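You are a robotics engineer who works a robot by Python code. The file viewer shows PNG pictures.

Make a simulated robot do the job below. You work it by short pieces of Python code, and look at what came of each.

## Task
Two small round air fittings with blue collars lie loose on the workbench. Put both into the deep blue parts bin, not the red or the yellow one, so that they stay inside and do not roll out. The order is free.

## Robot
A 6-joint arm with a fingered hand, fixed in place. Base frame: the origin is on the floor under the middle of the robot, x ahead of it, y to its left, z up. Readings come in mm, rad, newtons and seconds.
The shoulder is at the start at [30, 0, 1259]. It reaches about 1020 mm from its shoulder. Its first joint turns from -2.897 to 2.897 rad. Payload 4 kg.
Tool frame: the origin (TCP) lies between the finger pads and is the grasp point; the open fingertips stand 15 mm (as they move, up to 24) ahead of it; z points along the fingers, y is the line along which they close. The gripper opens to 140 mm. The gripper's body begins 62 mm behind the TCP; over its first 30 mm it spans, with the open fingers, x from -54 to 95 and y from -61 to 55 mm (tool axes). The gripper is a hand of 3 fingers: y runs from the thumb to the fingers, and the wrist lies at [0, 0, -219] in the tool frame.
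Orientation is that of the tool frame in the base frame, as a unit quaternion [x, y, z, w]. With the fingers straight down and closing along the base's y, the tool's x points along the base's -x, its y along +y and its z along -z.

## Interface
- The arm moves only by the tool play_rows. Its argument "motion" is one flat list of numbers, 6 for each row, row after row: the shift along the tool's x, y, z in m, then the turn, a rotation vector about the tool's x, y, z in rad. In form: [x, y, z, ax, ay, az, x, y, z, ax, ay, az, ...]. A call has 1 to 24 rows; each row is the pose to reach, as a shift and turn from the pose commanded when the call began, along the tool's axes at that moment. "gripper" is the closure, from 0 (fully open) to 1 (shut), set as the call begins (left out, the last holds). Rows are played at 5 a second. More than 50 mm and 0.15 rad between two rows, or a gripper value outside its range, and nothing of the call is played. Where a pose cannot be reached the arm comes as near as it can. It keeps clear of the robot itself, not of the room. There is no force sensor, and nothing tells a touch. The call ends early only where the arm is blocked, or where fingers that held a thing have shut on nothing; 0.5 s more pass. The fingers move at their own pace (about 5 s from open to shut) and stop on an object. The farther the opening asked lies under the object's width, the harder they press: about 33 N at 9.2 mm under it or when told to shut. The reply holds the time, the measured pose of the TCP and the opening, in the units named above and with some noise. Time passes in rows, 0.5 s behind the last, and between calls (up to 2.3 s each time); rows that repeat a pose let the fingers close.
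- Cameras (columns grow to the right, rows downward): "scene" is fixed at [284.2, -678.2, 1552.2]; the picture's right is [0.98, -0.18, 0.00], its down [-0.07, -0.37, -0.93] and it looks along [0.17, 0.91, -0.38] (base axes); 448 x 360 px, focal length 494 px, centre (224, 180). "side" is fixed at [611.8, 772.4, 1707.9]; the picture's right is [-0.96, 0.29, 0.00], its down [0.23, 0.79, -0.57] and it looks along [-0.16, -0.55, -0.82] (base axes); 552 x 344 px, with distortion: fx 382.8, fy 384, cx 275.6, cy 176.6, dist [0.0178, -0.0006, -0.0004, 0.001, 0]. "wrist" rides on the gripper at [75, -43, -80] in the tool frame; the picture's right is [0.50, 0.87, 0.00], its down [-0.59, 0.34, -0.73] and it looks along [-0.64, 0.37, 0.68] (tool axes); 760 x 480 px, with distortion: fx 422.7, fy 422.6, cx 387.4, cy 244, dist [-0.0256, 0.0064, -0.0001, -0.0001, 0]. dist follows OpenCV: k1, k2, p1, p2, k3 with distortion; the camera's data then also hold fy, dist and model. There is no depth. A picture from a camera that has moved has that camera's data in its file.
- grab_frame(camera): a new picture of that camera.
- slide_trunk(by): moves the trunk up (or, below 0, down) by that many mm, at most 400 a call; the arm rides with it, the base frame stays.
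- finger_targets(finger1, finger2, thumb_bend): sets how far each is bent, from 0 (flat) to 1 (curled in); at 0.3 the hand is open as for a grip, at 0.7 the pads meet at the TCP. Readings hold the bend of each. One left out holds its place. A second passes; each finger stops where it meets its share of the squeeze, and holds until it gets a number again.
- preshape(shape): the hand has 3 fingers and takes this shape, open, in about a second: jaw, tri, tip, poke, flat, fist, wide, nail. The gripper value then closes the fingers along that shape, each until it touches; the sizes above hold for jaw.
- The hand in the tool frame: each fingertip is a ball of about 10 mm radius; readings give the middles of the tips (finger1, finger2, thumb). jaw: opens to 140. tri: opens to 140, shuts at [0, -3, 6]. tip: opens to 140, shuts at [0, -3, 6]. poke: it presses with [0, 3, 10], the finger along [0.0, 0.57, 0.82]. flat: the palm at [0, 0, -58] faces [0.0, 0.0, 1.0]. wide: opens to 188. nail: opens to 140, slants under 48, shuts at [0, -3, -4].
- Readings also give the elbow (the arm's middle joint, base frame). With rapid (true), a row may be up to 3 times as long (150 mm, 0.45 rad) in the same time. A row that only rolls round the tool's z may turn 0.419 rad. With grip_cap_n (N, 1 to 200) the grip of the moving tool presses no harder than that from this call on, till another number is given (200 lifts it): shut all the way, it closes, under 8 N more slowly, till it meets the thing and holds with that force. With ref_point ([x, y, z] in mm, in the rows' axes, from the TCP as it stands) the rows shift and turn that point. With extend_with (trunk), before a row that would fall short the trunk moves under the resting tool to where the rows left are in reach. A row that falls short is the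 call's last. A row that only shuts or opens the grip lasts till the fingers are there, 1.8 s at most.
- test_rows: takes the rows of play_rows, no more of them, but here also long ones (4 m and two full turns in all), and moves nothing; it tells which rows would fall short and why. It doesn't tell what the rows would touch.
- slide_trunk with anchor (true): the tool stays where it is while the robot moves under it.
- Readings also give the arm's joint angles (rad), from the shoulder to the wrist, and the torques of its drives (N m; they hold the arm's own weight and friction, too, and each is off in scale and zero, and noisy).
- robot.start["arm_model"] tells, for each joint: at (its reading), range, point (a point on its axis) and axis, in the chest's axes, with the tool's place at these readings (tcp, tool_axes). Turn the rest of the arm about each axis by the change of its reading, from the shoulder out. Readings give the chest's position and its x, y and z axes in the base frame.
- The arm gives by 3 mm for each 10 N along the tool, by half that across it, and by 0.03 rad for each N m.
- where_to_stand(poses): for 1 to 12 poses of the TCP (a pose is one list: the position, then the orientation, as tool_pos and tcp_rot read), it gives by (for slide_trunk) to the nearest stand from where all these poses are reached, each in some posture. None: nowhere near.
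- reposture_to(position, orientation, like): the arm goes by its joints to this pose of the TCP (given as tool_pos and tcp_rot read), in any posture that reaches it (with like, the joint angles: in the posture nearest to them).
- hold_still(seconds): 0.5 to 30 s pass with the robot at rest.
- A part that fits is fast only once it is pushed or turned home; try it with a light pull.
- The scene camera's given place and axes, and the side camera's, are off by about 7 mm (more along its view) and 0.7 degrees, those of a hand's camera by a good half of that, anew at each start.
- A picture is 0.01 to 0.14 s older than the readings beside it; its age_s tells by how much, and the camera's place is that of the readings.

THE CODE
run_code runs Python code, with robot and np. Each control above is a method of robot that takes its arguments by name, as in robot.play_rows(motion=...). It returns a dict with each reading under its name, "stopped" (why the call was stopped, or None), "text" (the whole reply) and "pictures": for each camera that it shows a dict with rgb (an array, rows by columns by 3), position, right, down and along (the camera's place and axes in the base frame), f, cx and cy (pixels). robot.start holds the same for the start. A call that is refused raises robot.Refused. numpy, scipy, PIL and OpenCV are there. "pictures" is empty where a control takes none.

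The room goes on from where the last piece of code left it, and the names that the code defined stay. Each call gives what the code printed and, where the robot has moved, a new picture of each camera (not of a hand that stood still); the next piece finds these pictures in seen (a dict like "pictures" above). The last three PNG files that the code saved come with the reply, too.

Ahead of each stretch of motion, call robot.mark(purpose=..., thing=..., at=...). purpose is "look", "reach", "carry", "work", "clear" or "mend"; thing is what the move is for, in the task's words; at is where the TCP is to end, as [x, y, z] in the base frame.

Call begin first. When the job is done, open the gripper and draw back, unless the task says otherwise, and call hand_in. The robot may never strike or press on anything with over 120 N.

Request:
begin()

```text
The code runs in /workdir/runs/start0.
clock: 0.0
tool_pos: [579.8, 74.1, 1216.0]
tcp_rot: [0.0, 1.0, -0.001, 0.001]
width: 139.8
shape: jaw
bend: [0.3, 0.3, 0.3]
fingertips: [[69.9, 39.8, 6.5], [-70.5, 40.5, 6.1], [-0.1, -79.4, 6.0]]
joint angles: [-0.133, 0.442, 0.0, 2.042, 0.0, 1.571, -1.438]
joint torques: [-0.8, -18.77, 0.52, -9.75, 0.04, -0.03, -0.35]
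elbow: [181.6, 20.8, 1588.0]
trunk travel left (down, up): [-259.0, 331.0]
chest position: [-0.5, 1.4, 1258.1]
chest axes: [[1.0, -0.0002, -0.0002], [0.0002, 1.0, -0.0001], [0.0002, 0.0001, 1.0]]
at 0 s; pictures: scene, wrist, side
```

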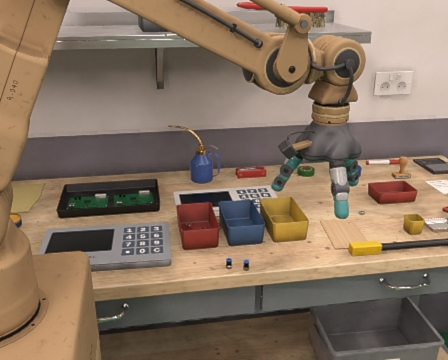

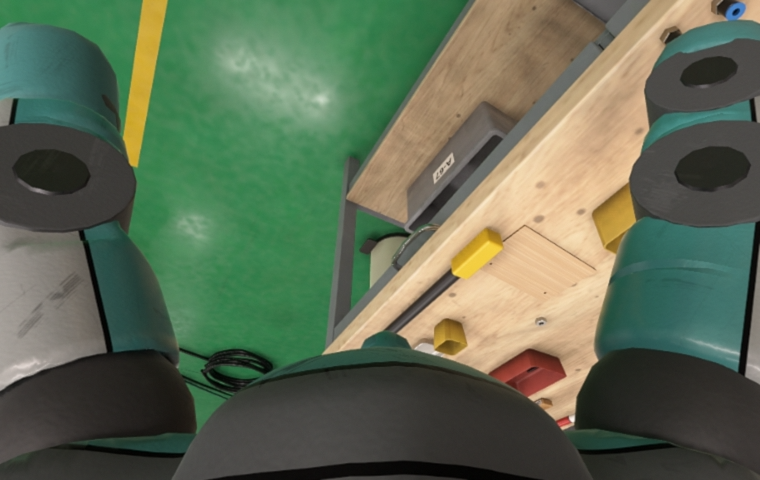

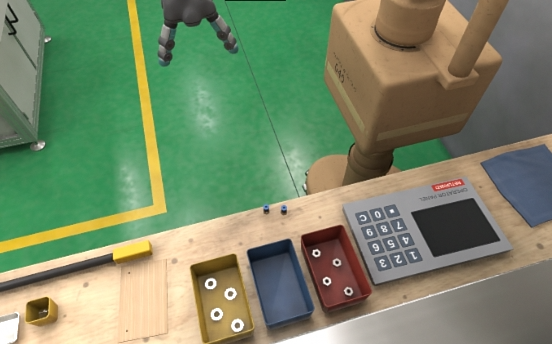

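```python
import numpy as np, cv2
from PIL import Image
st=robot.start
print({k:v for k,v in st.items() if k not in('pictures','text')})
P=st['pictures']
for c in P:
    print(c,{k:v for k,v in P[c].items() if k!='rgb'})
def crop(p,x0,y0,x1,y1,s,name):
    im=p['rgb'][y0:y1,x0:x1] if isinstance(p,dict) else p[y0:y1,x0:x1]
    Image.fromarray(cv2.resize(np.ascontiguousarray(im).astype(np.uint8),None,fx=s,fy=s,interpolation=cv2.INTER_CUBIC)).save(name)
crop(P['scene'],165,180,325,290,6,'a.png')
crop(P['side'],235,185,335,255,10,'b.png')
crop(P['wrist'],640,0,760,80,8,'c.png')
```

```text
{'stopped': None, 'clock': 0.0, 'tool_pos': [579.8, 74.1, 1216.0], 'tcp_rot': [0.0, 1.0, -0.001, 0.001], 'width': 139.8, 'shape': 'jaw', 'bend': [0.3, 0.3, 0.3], 'fingertips': [[69.9, 39.8, 6.5], [-70.5, 40.5, 6.1], [-0.1, -79.4, 6.0]], 'joint angles': [-0.133, 0.442, 0.0, 2.042, 0.0, 1.571, -1.438], 'joint torques': [-0.8, -18.77, 0.52, -9.75, 0.04, -0.03, -0.35], 'elbow': [181.6, 20.8, 1588.0], 'trunk travel left (down, up)': [-259.0, 331.0], 'chest position': [-0.5, 1.4, 1258.1], 'chest axes': [[1.0, -0.0002, -0.0002], [0.0002, 1.0, -0.0001], [0.0002, 0.0001, 1.0]], 'arm_model': {'at': [-0.13299, 0.44122, 0.0, 2.04204, -0.00017, 1.5708, -1.43763], 'range': [[-2.86234, 2.86234], [-0.90757, 1.46608], [0.0, 0.0], [0.48869, 2.9147], [-2.86234, 2.86234], [-2.00713, 2.00713], [-3.00197, 3.00197]], 'point': [[29.7, -0.1, -165.4], [29.7, -0.1, 0.3], [75.9, 6.1, 99.0], [183.7, 20.5, 329.4], [480.4, 60.2, 177.0], [579.6, 73.5, 177.0], [579.6, 73.5, 112.0]], 'axis': [[0.0002, 0.0001, -1.0], [0.0, 0.0, 0.0], [0.0, 0.0, 0.0], [0.0, 0.0, 0.0], [0.9912, 0.1326, 0.0002], [-0.1326, 0.9912, 0.0], [0.0003, 0.0, -1.0]], 'slides': [False, False, False, False, False, False, False], 'tcp': [579.6, 73.5, -42.0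], 'tool_axes': [[-1.0, 0.0002, -0.0003], [0.0002, 1.0, 0.0], [0.0003, 0.0, -1.0]]}}
scene {'position': array([ 284.2, -678.2, 1552.2]), 'right': array([ 0.9837, -0.1797,  0.    ]), 'down': array([-0.0677, -0.3705, -0.9264]), 'along': array([ 0.1665,  0.9113, -0.3766]), 'f': 494.5, 'cx': 224.0, 'cy': 180.0, 'age_s': 0.096}
wrist {'position': array([ 507.7,   29.7, 1296.7]), 'right': array([-4.999e-01,  8.660e-01, -7.000e-04]), 'down': array([0.5878, 0.3399, 0.7342]), 'along': array([ 0.6361,  0.3667, -0.679 ]), 'f': 422.7, 'cx': 387.4, 'cy': 244.0, 'fy': 422.6, 'dist': array([-0.0256,  0.0064, -0.0001, -0.0001,  0.    ]), 'model': 'radial', 'age_s': 0.029}
side {'position': array([ 611.8,  772.4, 1707.9]), 'right': array([-0.9584,  0.2855,  0.    ]), 'down': array([ 0.2347,  0.7877, -0.5696]), 'along': array([-0.1626, -0.5459, -0.8219]), 'f': 382.8, 'cx': 275.6, 'cy': 176.6, 'fy': 384.0, 'dist': array([ 0.0178, -0.0006, -0.0004,  0.001 ,  0.    ]), 'model': 'radial', 'age_s': 0.051}
at 0 s; pictures: a.png, b.png, c.png
```

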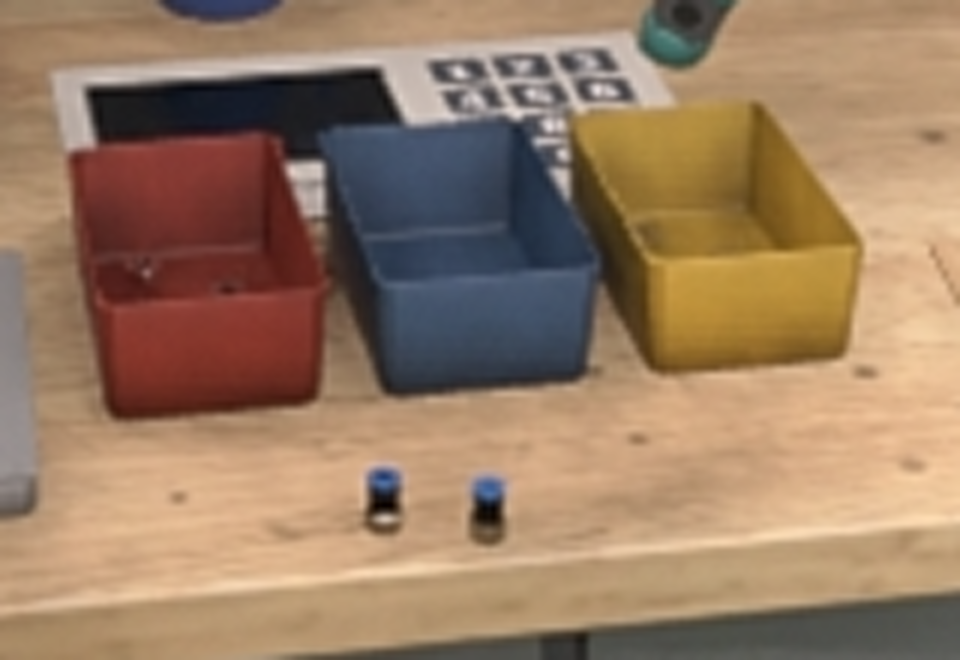

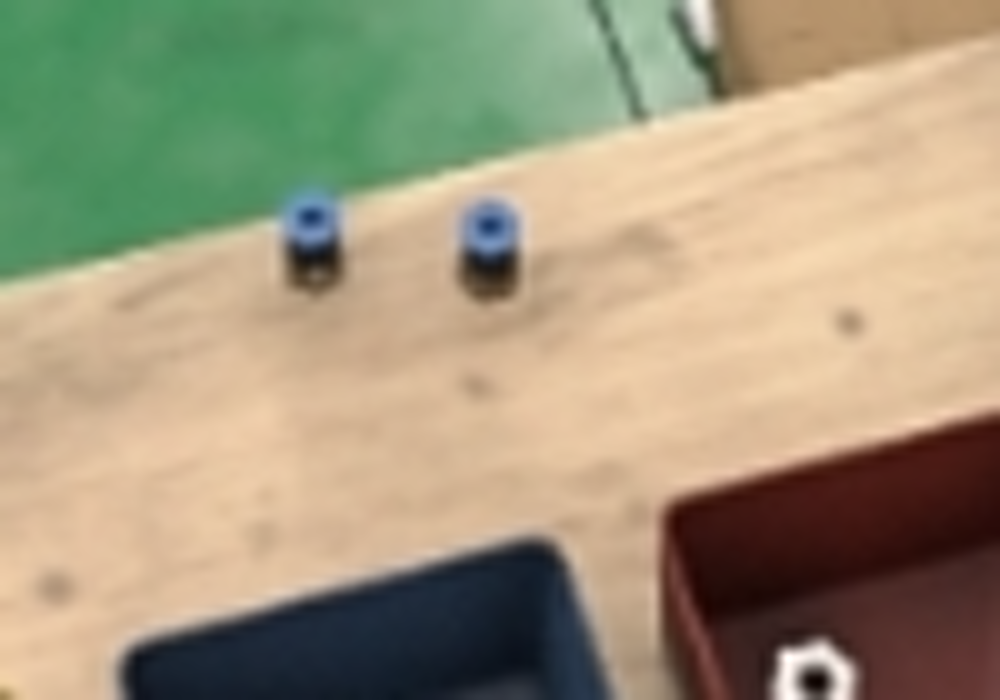

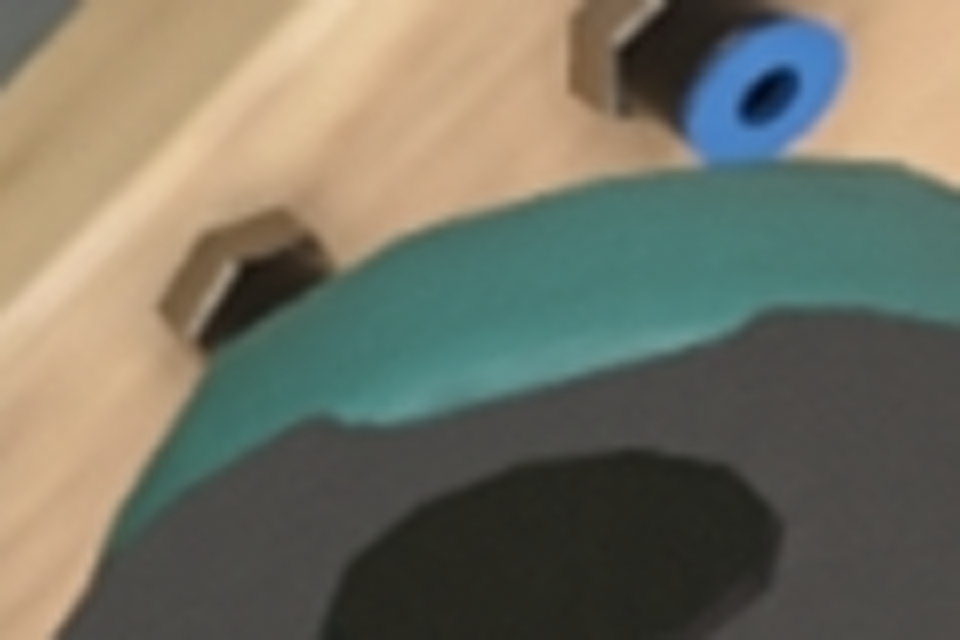

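```python
def ray(p,u,v):
    K=np.array([[p['f'],0,p['cx']],[0,p.get('fy',p['f']),p['cy']],[0,0,1.]])
    d=np.array(p.get('dist',np.zeros(5)),float)
    x,y=cv2.undistortPoints(np.array([[[u,v]]],float),K,d)[0,0]
    r=np.array(p['right'])*x+np.array(p['down'])*y+np.array(p['along'])
    return np.array(p['position'],float),r/np.linalg.norm(r)
def proj(p,X):
    X=np.atleast_2d(X)-p['position']
    Xc=np.c_[X@p['right'],X@p['down'],X@p['along']]
    K=np.array([[p['f'],0,p['cx']],[0,p.get('fy',p['f']),p['cy']],[0,0,1.]])
    d=np.array(p.get('dist',np.zeros(5)),float)
    return cv2.projectPoints(Xc,np.zeros(3),np.zeros(3),K,d)[0][:,0]
def tri(*rs):
    A=np.zeros((3,3));b=np.zeros(3)
    for o,d in rs:
        M=np.eye(3)-np.outer(d,d);A+=M;b+=M@o
    X=np.linalg.solve(A,b)
    return X.round(1),[round(np.linalg.norm(np.cross(X-o,d)),1) for o,d in rs]
def onz(r,z):
    o,d=r;return (o+d*(z-o[2])/d[2]).round(1)
sc=lambda x,y:ray(P['scene'],165+x/6,180+y/6)
sd=lambda x,y:ray(P['side'],235+x/10,185+y/10)
wr=lambda x,y:ray(P['wrist'],640+x/8,y/8)
print('A top',tri(sc(384,476),sd(490,226)),tri(sc(384,476),sd(490,226),wr(769,95)),tri(sd(490,226),wr(769,95)))
print('B top',tri(sc(488,486),sd(311,217)))
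print('A bot',tri(sc(384,524),sd(491,275)))
print('B bot',tri(sc(488,534),sd(315,267)),tri(sc(488,534),sd(315,267),wr(240,280)))
crop(P['side'],180,215,390,344,5,'b.png')
for n in ['scene','side']:
    print(n,proj(P[n],np.array([[579.8-69.9,74.1+39.8,1216-6.5],[579.8+70.5,74.1+40.5,1210],[579.8,74.1-79.4,1210]])))
crop(P['scene'],260,120,380,230,8,'a.png')
crop(P['side'],140,0,260,80,8,'c.png')
```

```text
A top (array([472.8, 340.8, 924.5]), [np.float64(9.8), np.float64(9.8)]) (array([471.3, 339.9, 924.1]), [np.float64(11.0), np.float64(8.7), np.float64(2.7)]) (array([465.6, 341.3, 921.8]), [np.float64(2.9), np.float64(2.9)])
B top (array([512.3, 325.8, 924. ]), [np.float64(9.7), np.float64(9.7)])
A bot (array([472.6, 341.2, 901.8]), [np.float64(10.1), np.float64(10.1)])
B bot (array([512.4, 326.4, 901.3]), [np.float64(10.2), np.float64(10.2)]) (array([511. , 325.9, 901.1]), [np.float64(11.4), np.float64(8.9), np.float64(2.7)])
scene [[268.34775058 184.85568974]
 [341.98228246 179.18516787]
 [330.14958241 209.80391283]]
side [[231.53416217  49.85138243]
 [162.48558463  62.6284218 ]
 [188.05055887  21.99152383]]
at 0 s; pictures: b.png, a.png, c.png
```

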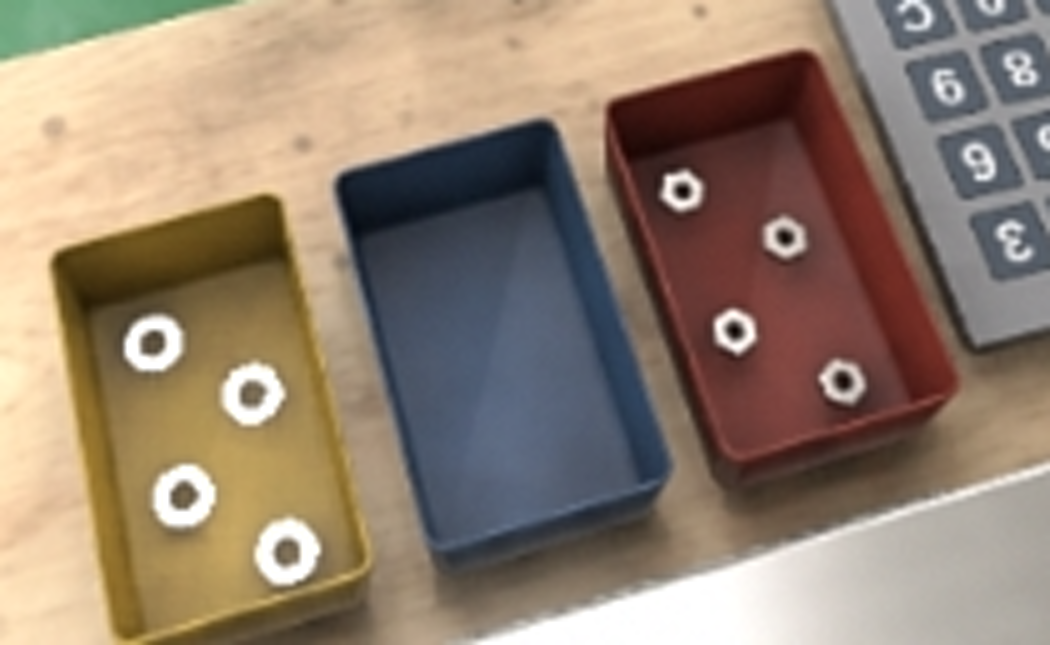

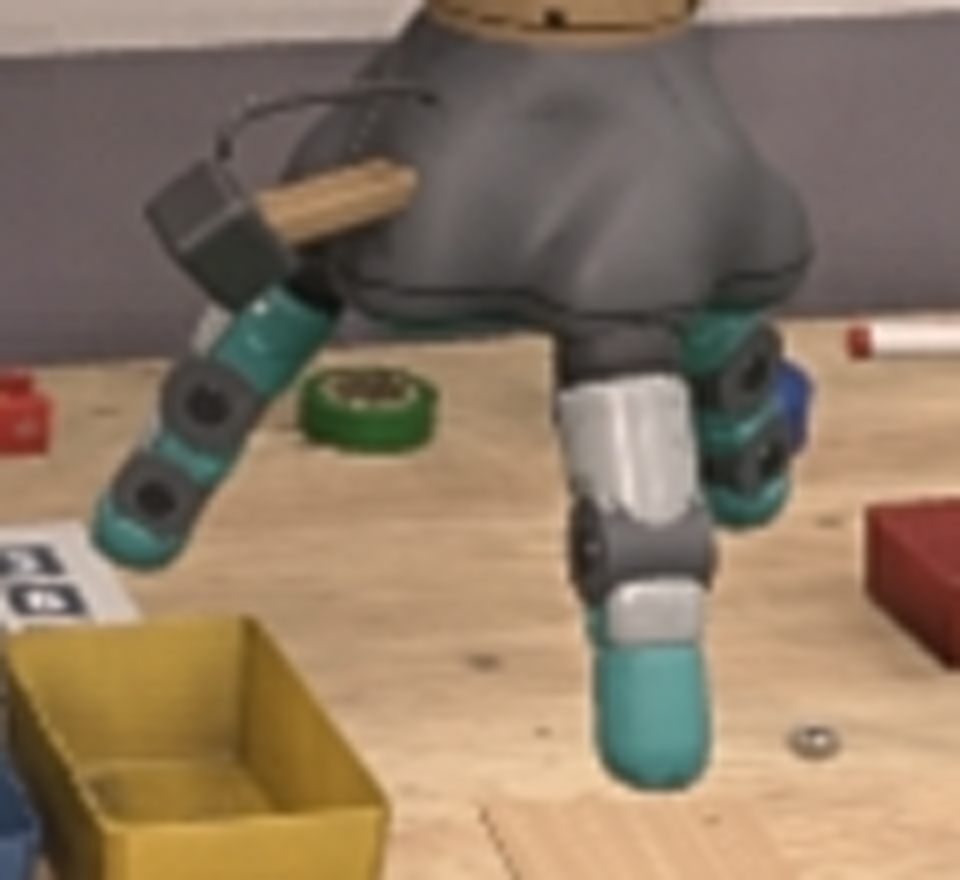

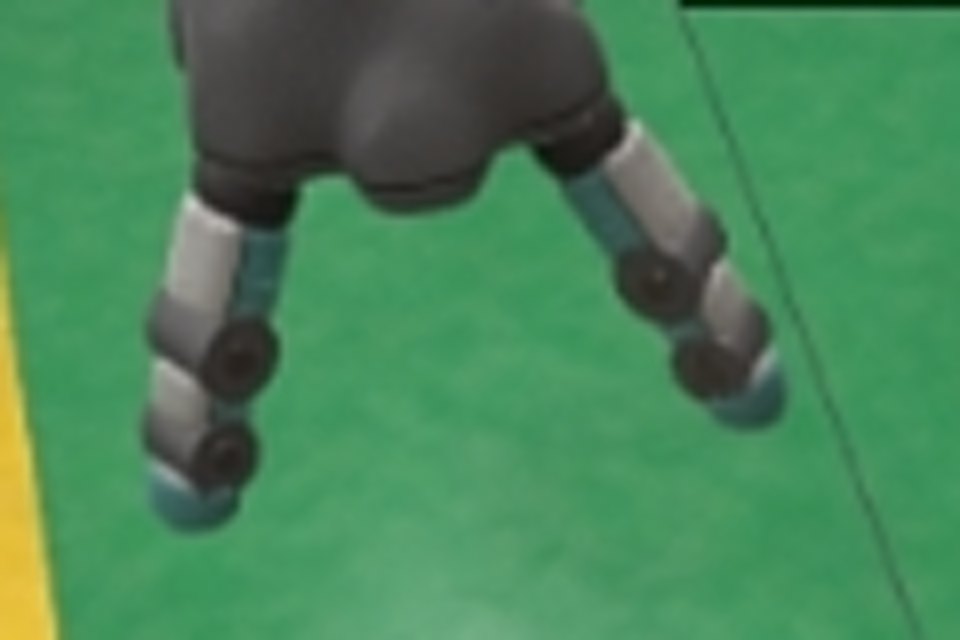

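```python
from scipy.spatial.transform import Rotation as Rot
from scipy.optimize import least_squares
def avg(cam,n=6):
    fr=[robot.grab_frame(camera=cam)['pictures'][cam] for _ in range(n)]
    p=dict(fr[-1]);p['rgb']=np.mean([f['rgb'].astype(float) for f in fr],0).astype(np.uint8)
    for k in('position','right','down','along'):p[k]=np.mean([f[k] for f in fr],0)
    return p
P0={c:avg(c) for c in P}
for c in P0: print(c,{k:v for k,v in P0[c].items() if k!='rgb'})
crop(P0['scene'],0,0,448,360,3,'a.png')
crop(P0['side'],0,170,300,344,5,'b.png')
crop(P0['wrist'],380,160,660,440,4,'c.png')
```

```text
scene {'position': array([ 284.2, -678.2, 1552.2]), 'right': array([ 0.9837, -0.1797,  0.    ]), 'down': array([-0.0677, -0.3705, -0.9264]), 'along': array([ 0.1665,  0.9113, -0.3766]), 'f': 494.5, 'cx': 224.0, 'cy': 180.0, 'age_s': 0.096}
wrist {'position': array([ 507.7,   29.7, 1296.7]), 'right': array([-4.999e-01,  8.660e-01, -7.000e-04]), 'down': array([0.5878, 0.3399, 0.7342]), 'along': array([ 0.6361,  0.3667, -0.679 ]), 'f': 422.7, 'cx': 387.4, 'cy': 244.0, 'fy': 422.6, 'dist': array([-0.0256,  0.0064, -0.0001, -0.0001,  0.    ]), 'model': 'radial', 'age_s': 0.029}
side {'position': array([ 611.8,  772.4, 1707.9]), 'right': array([-0.9584,  0.2855,  0.    ]), 'down': array([ 0.2347,  0.7877, -0.5696]), 'along': array([-0.1626, -0.5459, -0.8219]), 'f': 382.8, 'cx': 275.6, 'cy': 176.6, 'fy': 384.0, 'dist': array([ 0.0178, -0.0006, -0.0004,  0.001 ,  0.    ]), 'model': 'radial', 'age_s': 0.051}
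at 0 s; pictures: a.png, b.png, c.png
```

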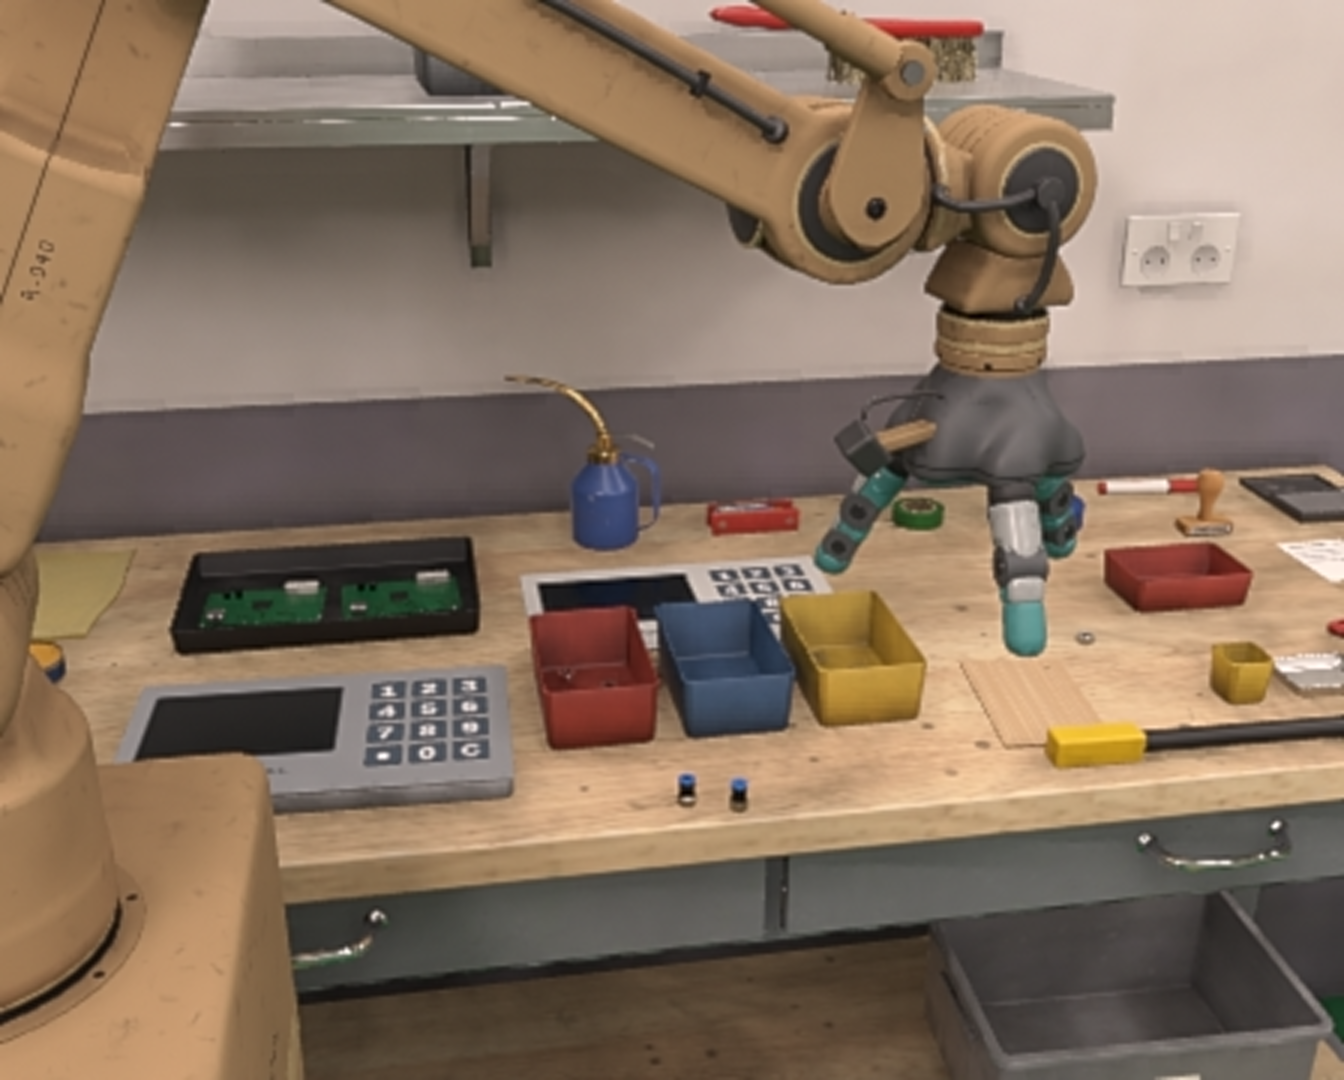

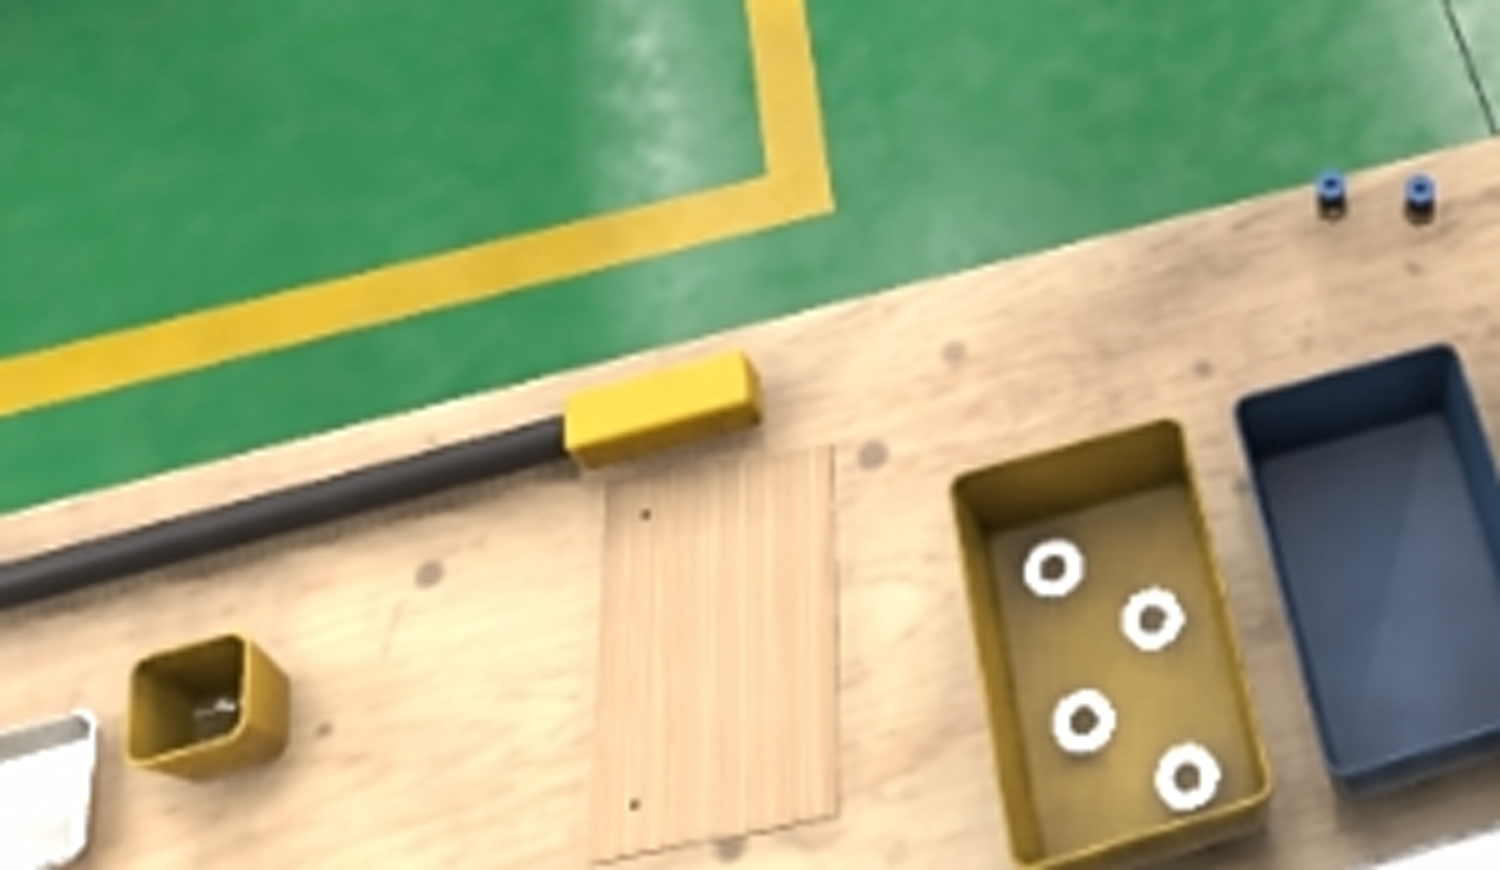

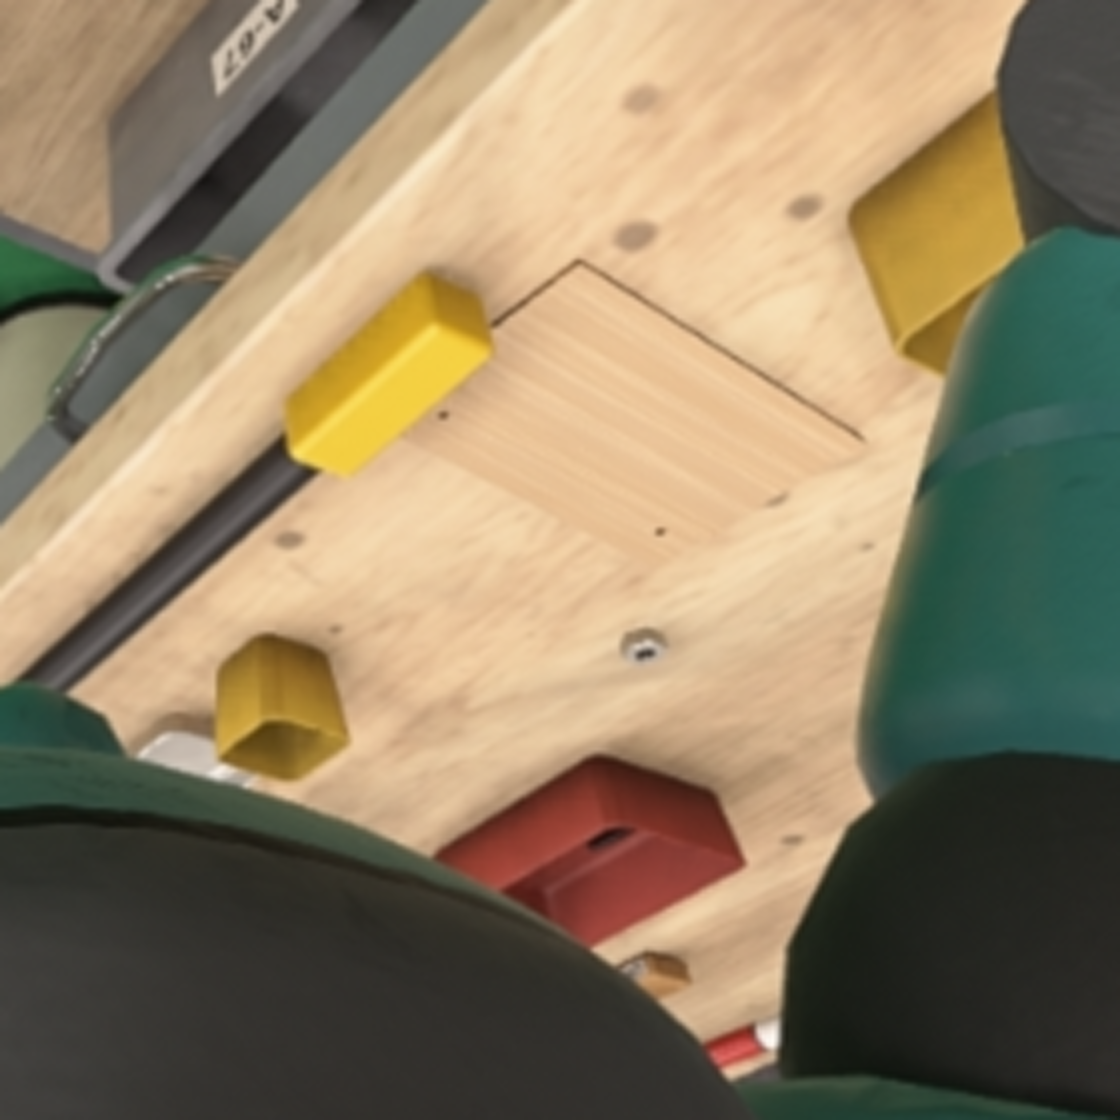

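```python
S6=lambda x,y:('scene0',165+x/6,180+y/6); S3=lambda x,y:('scene0',x/3,y/3); S8=lambda x,y:('scene0',260+x/8,120+y/8)
D5=lambda x,y:('side0',x/5,170+y/5); D10=lambda x,y:('side0',235+x/10,185+y/10); Db=lambda x,y:('side0',180+x/5,215+y/5); D8=lambda x,y:('side0',140+x/8,y/8)
W4=lambda x,y:('wrist0',380+x/4,160+y/4); W8=lambda x,y:('wrist0',640+x/8,y/8)
views={c+'0':(c,P0[c]) for c in P0}
obs={'k1':[D5(954,351),W4(640,99),S6(911,465)],'k2':[D5(873,455),W4(634,236),S3(982,744)],'k3':[W4(805,207),S6(865,372)],
'k4':[D5(429,573),W4(289,540)],'k5':[D5(323,730),W4(336,629)],'k6':[D5(1203,369),S6(637,438)],'k7':[D10(850,322),S6(178,497)],
'h1':[D5(646,514),W4(443,414)],'h2':[D5(634,804),W4(660,531)],'c1':[D5(833,447),W4(580,261),S3(1006,745)],'c2':[D5(836,816),W4(864,440),S3(961,660)],
'nut':[W4(644,648),S8(815,740)],
'At':[S6(384,476),D10(490,226),W8(769,95)],'Bt':[S6(488,486),D10(311,217)],
'b1':[S6(382,281),Db(550,120)],'b2':[S6(596,266),Db(335,178)],'b3':[S6(322,130),Db(672,478)],'b4':[S6(517,117),Db(435,555)]}
known=[([509.9,113.9,1209.5],S8(140,525),1.),([650.3,114.6,1210],S8(745,485),1.),([579.9,-5.3,1210],S8(653,735),1.),([509.9,113.9,1209.5],D8(748,390),1.),([650.3,114.6,1210],D8(195,487),1.)]
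cams=['scene','side','wrist']
def corr(p,e):
    M=np.array([p['right'],p['down'],p['along']]).T
    q=dict(p);q['position']=p['position']+M@e[:3]
    M2=M@Rot.from_rotvec(e[3:]).as_matrix()
    q['right'],q['down'],q['along']=M2.T
    return q
def BA():
    global E,PT,zt
    names=list(obs)
    X0=[tri(*[ray(views[v][1],a,b) for v,a,b in obs[n]])[0] for n in names]
    x0=np.r_[np.zeros(18),900,np.ravel(X0)]
    sig=np.r_[[5,5,8,.01,.01,.01]*2,[2.5,2.5,4,.006,.006,.006]]
    def f(x):
        e={c:x[6*i:6*i+6] for i,c in enumerate(cams)}
        V={v:corr(p,e[c]) for v,(c,p) in views.items()}
        r=[x[:18]/sig]
        for i,n in enumerate(names):
            X=x[19+3*i:22+3*i]
            for v,a,b in obs[n]: r.append((proj(V[v],X)[0]-[a,b])/(0.4 if v[0]=='s' else 0.7))
            if n[0]=='k': r.append([(X[2]-x[18])/0.2])
        for X,(v,a,b),s in known: r.append((proj(V[v],np.array(X,float))[0]-[a,b])/s)
        return np.concatenate(r)
    s=least_squares(f,x0,x_scale=np.r_[sig,np.ones(len(x0)-18)*3])
    sd_=np.sqrt(np.diag(np.linalg.inv(s.jac.T@s.jac)))
    E={c:s.x[6*i:6*i+6] for i,c in enumerate(cams)};zt=s.x[18]
    PT={n:s.x[19+3*i:22+3*i] for i,n in enumerate(names)}
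    print('cost',s.cost,len(s.fun)-len(x0),'max',abs(s.fun).max(),'zt',zt,sd_[18])
    for c in cams:print(c,E[c].round(4))
    for i,n in enumerate(names):print(n,PT[n].round(1),sd_[19+3*i:22+3*i].round(1))
BA()
C={c:corr(P0[c],E[c]) for c in cams}
# shelf front edge: line along x
for z in (1300,1350,1400,1450):
    print(z,onz(ray(C['side'],275,344),z),onz(ray(C['side'],552,257),z),onz(ray(C['scene'],60,38),z),onz(ray(C['scene'],371,32),z))
```

```text
cost 9.157419034703368 44 max 1.3643605186195908 zt 899.9999327216201 2.595910531759315
scene [-6.82180e+00 -4.08490e+00  1.01361e+01 -3.70000e-03 -1.02000e-02
 -4.50000e-03]
side [ 2.0093e+00 -2.1610e-01 -3.0635e+00 -2.7000e-03 -4.1000e-03 -8.0000e-03]
wrist [ 2.387  -0.0201  1.1268  0.0045  0.0066  0.0054]
k1 [691.7 354.6 900. ] [1.8 2.6 2.6]
k2 [734.4 394.7 900. ] [2.  2.8 2.6]
k3 [697.7 433.  900. ] [2.1 3.2 2.6]
k4 [924.  395.3 900. ] [2.9 3.1 2.6]
k5 [965.5 450.7 900. ] [3.2 3.3 2.6]
k6 [583.6 395.1 900. ] [1.8 2.8 2.6]
k7 [385.4 380.7 900. ] [2.1 2.9 2.6]
h1 [832.3 395.8 903. ] [2.5 2.9 2.9]
h2 [844.7 516.6 903.4] [2.7 3.4 3. ]
c1 [751.4 386.4 901.3] [2.  2.8 2.7]
c2 [768.  543.5 902.7] [2.4 3.5 3. ]
nut [910.4 574.8 901.5] [5.8 9.  6. ]
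At [464.7 344.5 923.7] [1.7 2.6 2.5]
Bt [504.7 330.4 923.5] [1.7 2.6 2.5]
b1 [481.4 441.6 959.8] [1.9 2.9 2.6]
b2 [575.8 441.6 958.8] [1.8 2.9 2.6]
b3 [480.8 597.  959.9] [2.3 3.6 3.1]
b4 [575.7 598.8 958.6] [2.1 3.6 3.1]
1300 [ 588.3  697.2 1300. ] [ 262.5  694.5 1300. ] [ -56. 1702. 1300.] [1425.2 1715.7 1300. ]
1350 [ 591.   706.6 1350. ] [ 304.8  704.2 1350. ] [  10.5 1232.4 1350. ] [1198.  1243.4 1350. ]
1400 [ 593.7  716.  1400. ] [ 347.2  714.  1400. ] [  77.   762.8 1400. ] [ 970.9  771.1 1400. ]
1450 [ 596.3  725.4 1450. ] [ 389.6  723.7 1450. ] [ 143.5  293.3 1450. ] [ 743.7  298.8 1450. ]
at 0 s; pictures: none, as the robot has not moved
```

```python
R0=np.diag([-1.,1,-1])
Ry=lambda a:Rot.from_euler('z',a,degrees=True).as_matrix()@R0
cmd={'p':np.array(st['tool_pos'],float),'R':R0.copy(),'yaw':0.}
def rows_for(ps,yaws):
    out=[]
    for p,a in zip(ps,yaws):
        out+=list(cmd['R'].T@(np.array(p)-cmd['p'])/1000)+list(Rot.from_matrix(cmd['R'].T@Ry(a)).as_rotvec())
    return [float(x) for x in out]
from math import comb
def bez(ctrl,n,yaw):
    c=np.array([cmd['p']]+[np.array(x,float) for x in ctrl]);k=len(c)-1
    t=np.linspace(0,1,400)[:,None]
    B=sum(comb(k,i)*t**i*(1-t)**(k-i)*c[i] for i in range(k+1))
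    L=np.r_[0,np.cumsum(np.linalg.norm(np.diff(B,axis=0),axis=1))]
    u=np.arange(1,n+1)/n;s=3*u**2-2*u**3
    ps=np.c_[[np.interp(s*L[-1],L,B[:,j]) for j in range(3)]].T
    return ps,cmd['yaw']+(yaw-cmd['yaw'])*s
def show(r):
    print({k:r[k] for k in('stopped','clock','tool_pos','tcp_rot','width','bend','fingertips','joint angles','joint torques') if k in r})
def play(ps,yaws,**kw):
    r=robot.play_rows(motion=rows_for(ps,yaws),**kw)
    cmd['p']=np.array(ps[-1],float);cmd['yaw']=float(yaws[-1]);cmd['R']=Ry(yaws[-1])
    show(r);return r
ps,ys=bez([[530,200,1180],[464.7,344.5,1100],[464.7,344.5,985]],17,10)
print(ps.round(0),np.linalg.norm(np.diff(ps,axis=0),axis=1).max())
print(robot.test_rows(motion=rows_for(ps,ys))['text'])
print(robot.test_rows(motion=rows_for([ps[-1],[464.7,344.5,925],[464.7,344.5,1010],[533,520,1010],[533,520,928]],[10,10,10,30,30]))['text'])
```

```text
[[ 578.   78. 1215.]
 [ 574.   88. 1212.]
 [ 568.  103. 1207.]
 [ 560.  124. 1200.]
 [ 550.  147. 1191.]
 [ 539.  173. 1179.]
 [ 527.  201. 1165.]
 [ 515.  229. 1149.]
 [ 504.  256. 1130.]
 [ 493.  282. 1109.]
 [ 483.  304. 1087.]
 [ 475.  321. 1063.]
 [ 470.  333. 1039.]
 [ 466.  341. 1017.]
 [ 465.  344. 1000.]
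 [ 465.  344.  989.]
 [ 465.  344.  985.]] 35.04921858062945
every row is in reach
fingertips at the last pose, as now bent (base frame): [[389.0, 371.0, 980.0], [527.0, 395.0, 980.0], [479.0, 265.0, 980.0]]
every row is in reach
fingertips at the last pose, as now bent (base frame): [[453.0, 519.0, 923.0], [574.0, 589.0, 923.0], [573.0, 450.0, 923.0]]
at 0 s; pictures: scene, wrist, side
```

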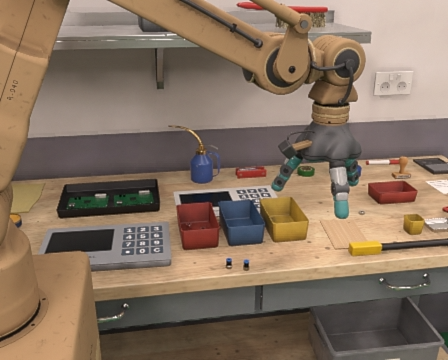

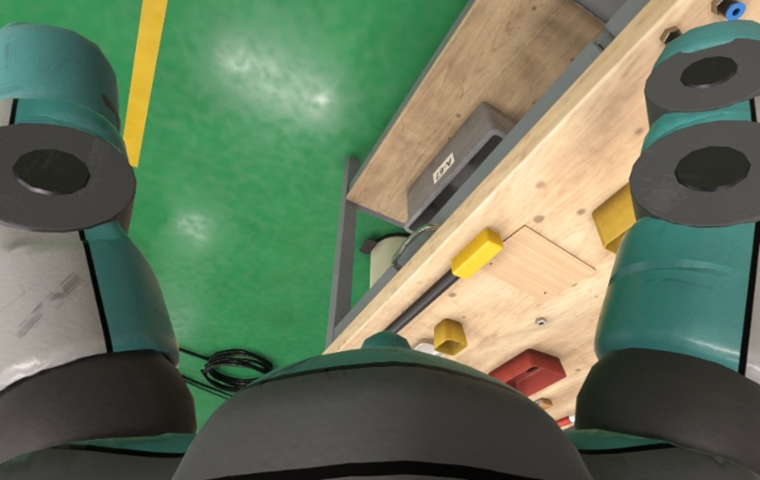

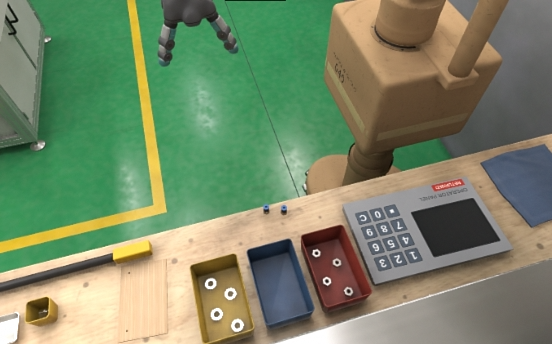

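```python
robot.mark(purpose='reach',thing='first air fitting with blue collar',at=[464.7,344.5,926])
ps,ys=bez([[530,200,1180],[464.7,344.5,1100],[464.7,344.5,975]],17,10)
r=play(ps,ys,gripper=0.7)
```

```text
{'stopped': None, 'clock': 3.9, 'tool_pos': [464.3, 344.9, 975.8], 'tcp_rot': [-0.085, 0.996, -0.002, 0.0], 'width': 41.9, 'bend': [0.58, 0.58, 0.58], 'fingertips': [[27.0, 15.6, 5.8], [-26.7, 15.4, 6.0], [-0.2, -30.7, 5.7]], 'joint angles': [-0.672, 0.901, 0.0, 2.613, -0.002, 1.571, -1.068], 'joint torques': [-0.61, -22.56, 0.47, -6.29, 0.05, -0.03, -0.32]}
at 4 s; pictures: scene, wrist, side
```

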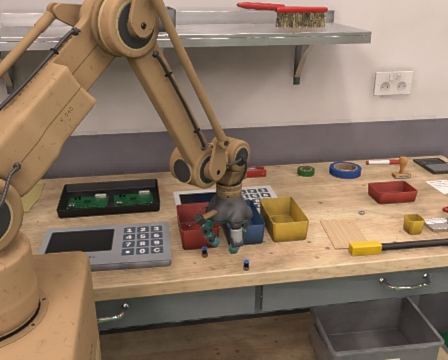

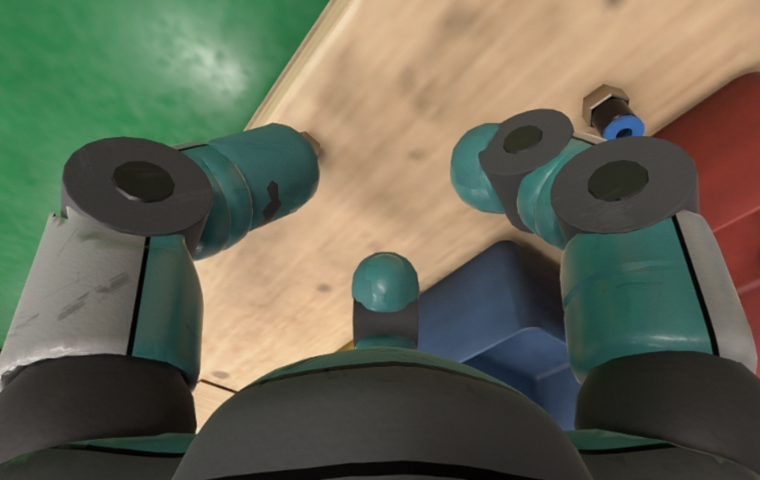

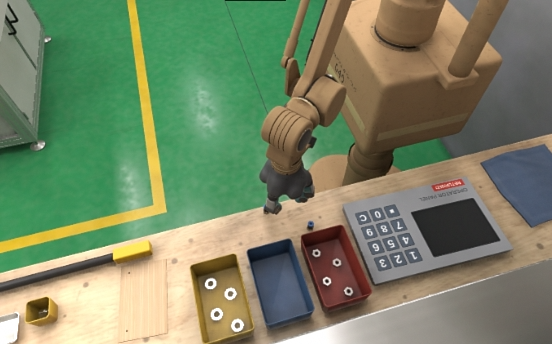

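```python
P1={c:avg(c,3) for c in cams}
C1={c:corr(P1[c],E[c]) for c in cams}
crop(P1['scene'],165,180,285,280,9,'a.png')
crop(P1['side'],245,175,365,265,9,'b.png')
crop(P1['wrist'],560,50,760,200,6,'c.png')
print(onz(ray(C1['wrist'],624,132),923.7),onz(ray(C1['side'],310.5,223.5),923.7),onz(ray(C1['scene'],204.5,249),923.7))
for n in PT: print(n,proj(C1['wrist'],PT[n]).round(1))
print(proj(C1['wrist'],np.array([504.7,330.4,900])))
```

```text
[407.2 410.7 923.7] [418.3 401.5 923.7] [413.3 402.9 923.7]
k1 [[190.5 338.9]]
k2 [[219.2 376. ]]
k3 [[283.2 374. ]]
k4 [[147.1 437.2]]
k5 [[184.1 456.8]]
k6 [[321.9 290.5]]
k7 [[6.128e+02 2.000e-01]]
h1 [[176.9 415.2]]
h2 [[283.1 446. ]]
c1 [[200.8 381.6]]
c2 [[344.1 431.9]]
nut [[298.2 467.5]]
At [[380.1 136.1]]
Bt [[289.1 183.4]]
b1 [[529.5 333.3]]
b2 [[389.  400.5]]
b3 [[683.3 416.9]]
b4 [[551.9 454.3]]
[[297.40621004 149.29520279]]
at 4 s; pictures: a.png, b.png, c.png
```

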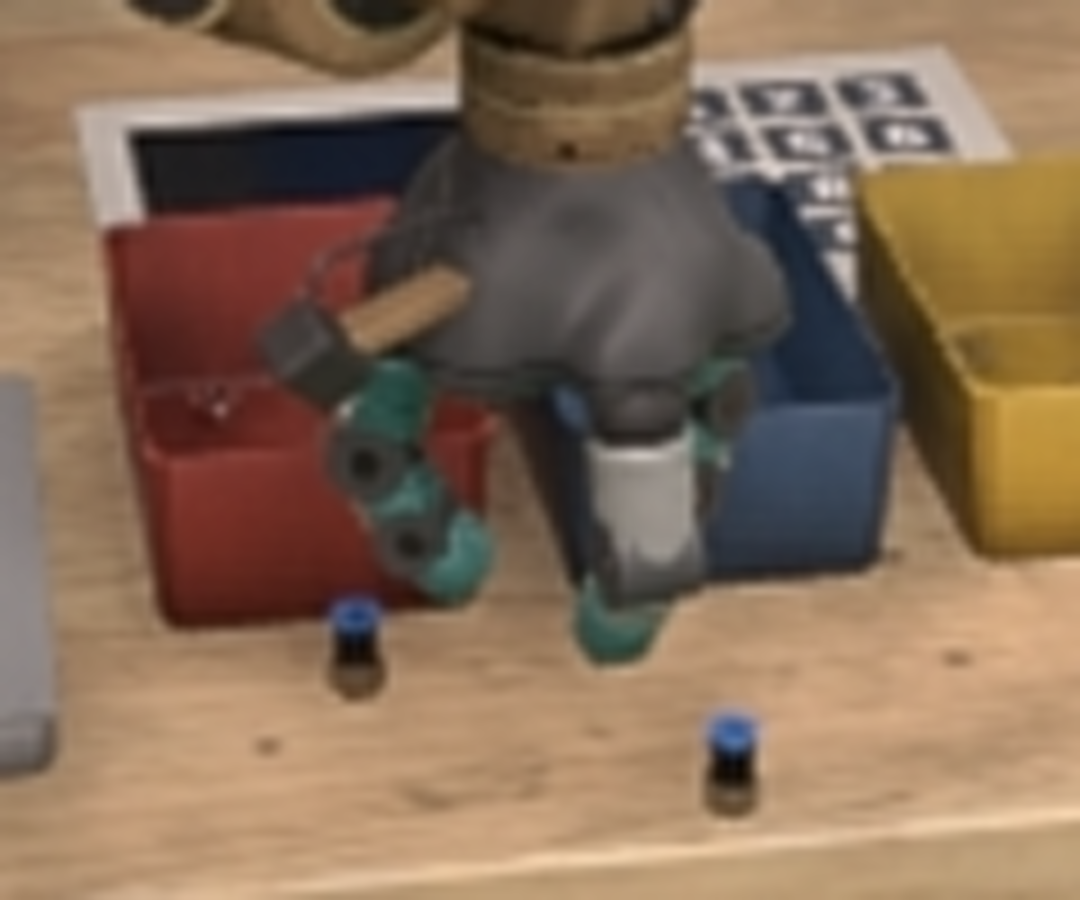

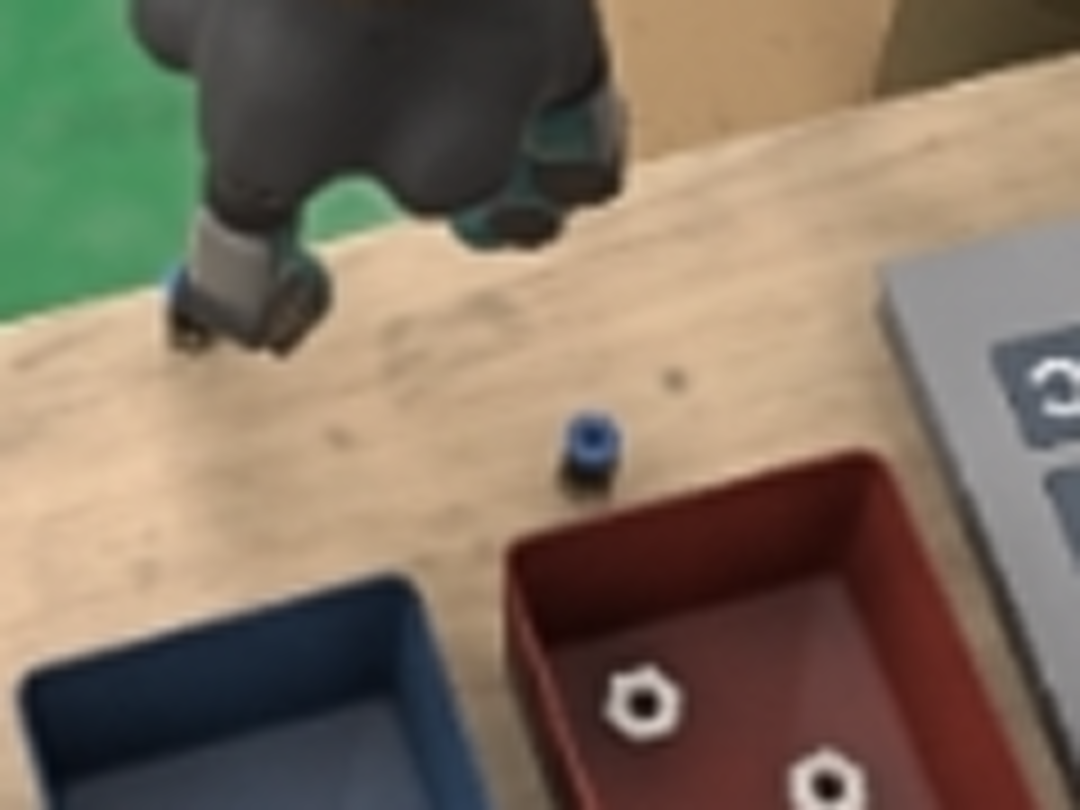

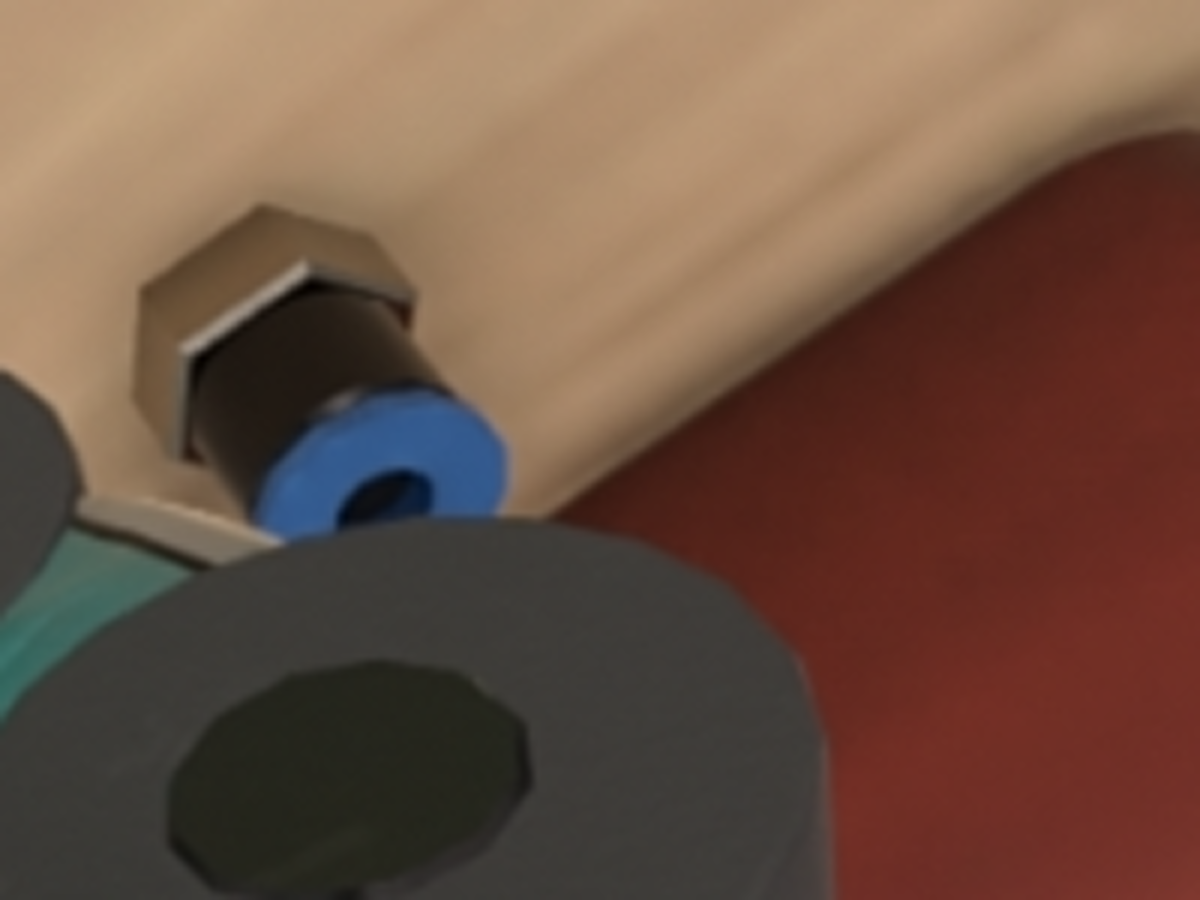

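```python
print({k:v for k,v in P1['wrist'].items() if k!='rgb'})
g=robot.grab_frame(camera='wrist');show(g)
def T(r):return np.array(r['tool_pos']),Rot.from_quat(r['tcp_rot']).as_matrix()
p,R=T(r)
tips=np.array(r['fingertips'])@R.T+p
print(proj(P1['wrist'],tips),proj(C1['wrist'],tips),(proj(C1['scene'],tips)-[165,180])*9)
im=cv2.resize(P1['wrist']['rgb'],None,fx=2,fy=2,interpolation=cv2.INTER_CUBIC)
Image.fromarray(im).save('a.png')
crop(P1['wrist'],180,230,620,440,3,'b.png')
print(tri(ray(C1['scene'],165+356/9,180+612/9),ray(C1['side'],245+594/9,175+438/9)),tri(ray(C1['scene'],165+356/9,180+612/9),ray(C1['side'],245+594/9,175+438/9),ray(C1['wrist'],560+385/6,50+503/6)))
```

```text
{'position': array([ 399.6,  289.6, 1056.3]), 'right': array([-0.6399,  0.7685, -0.0037]), 'down': array([0.52  , 0.4366, 0.7341]), 'along': array([ 0.5658,  0.4679, -0.679 ]), 'f': 422.7, 'cx': 387.4, 'cy': 244.0, 'fy': 422.6, 'dist': array([-0.0256,  0.0064, -0.0001, -0.0001,  0.    ]), 'model': 'radial', 'age_s': 0.024}
{'stopped': None}
[[496.73256423 182.02481051]
 [391.4208639  288.49797827]
 [290.26217777 183.32034212]] [[485.26168216 182.94424472]
 [381.82641974 290.87019885]
 [276.78011061 185.22940036]] [[458.18250013 551.08410565]
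 [648.19353661 519.18477018]
 [615.78369188 616.66186247]]
(array([415.7, 403.5, 925.7]), [np.float64(2.1), np.float64(2.1)]) (array([413. , 405. , 926.8]), [np.float64(1.5), np.float64(5.3), np.float64(6.4)])
at 4 s; pictures: a.png, b.png
```

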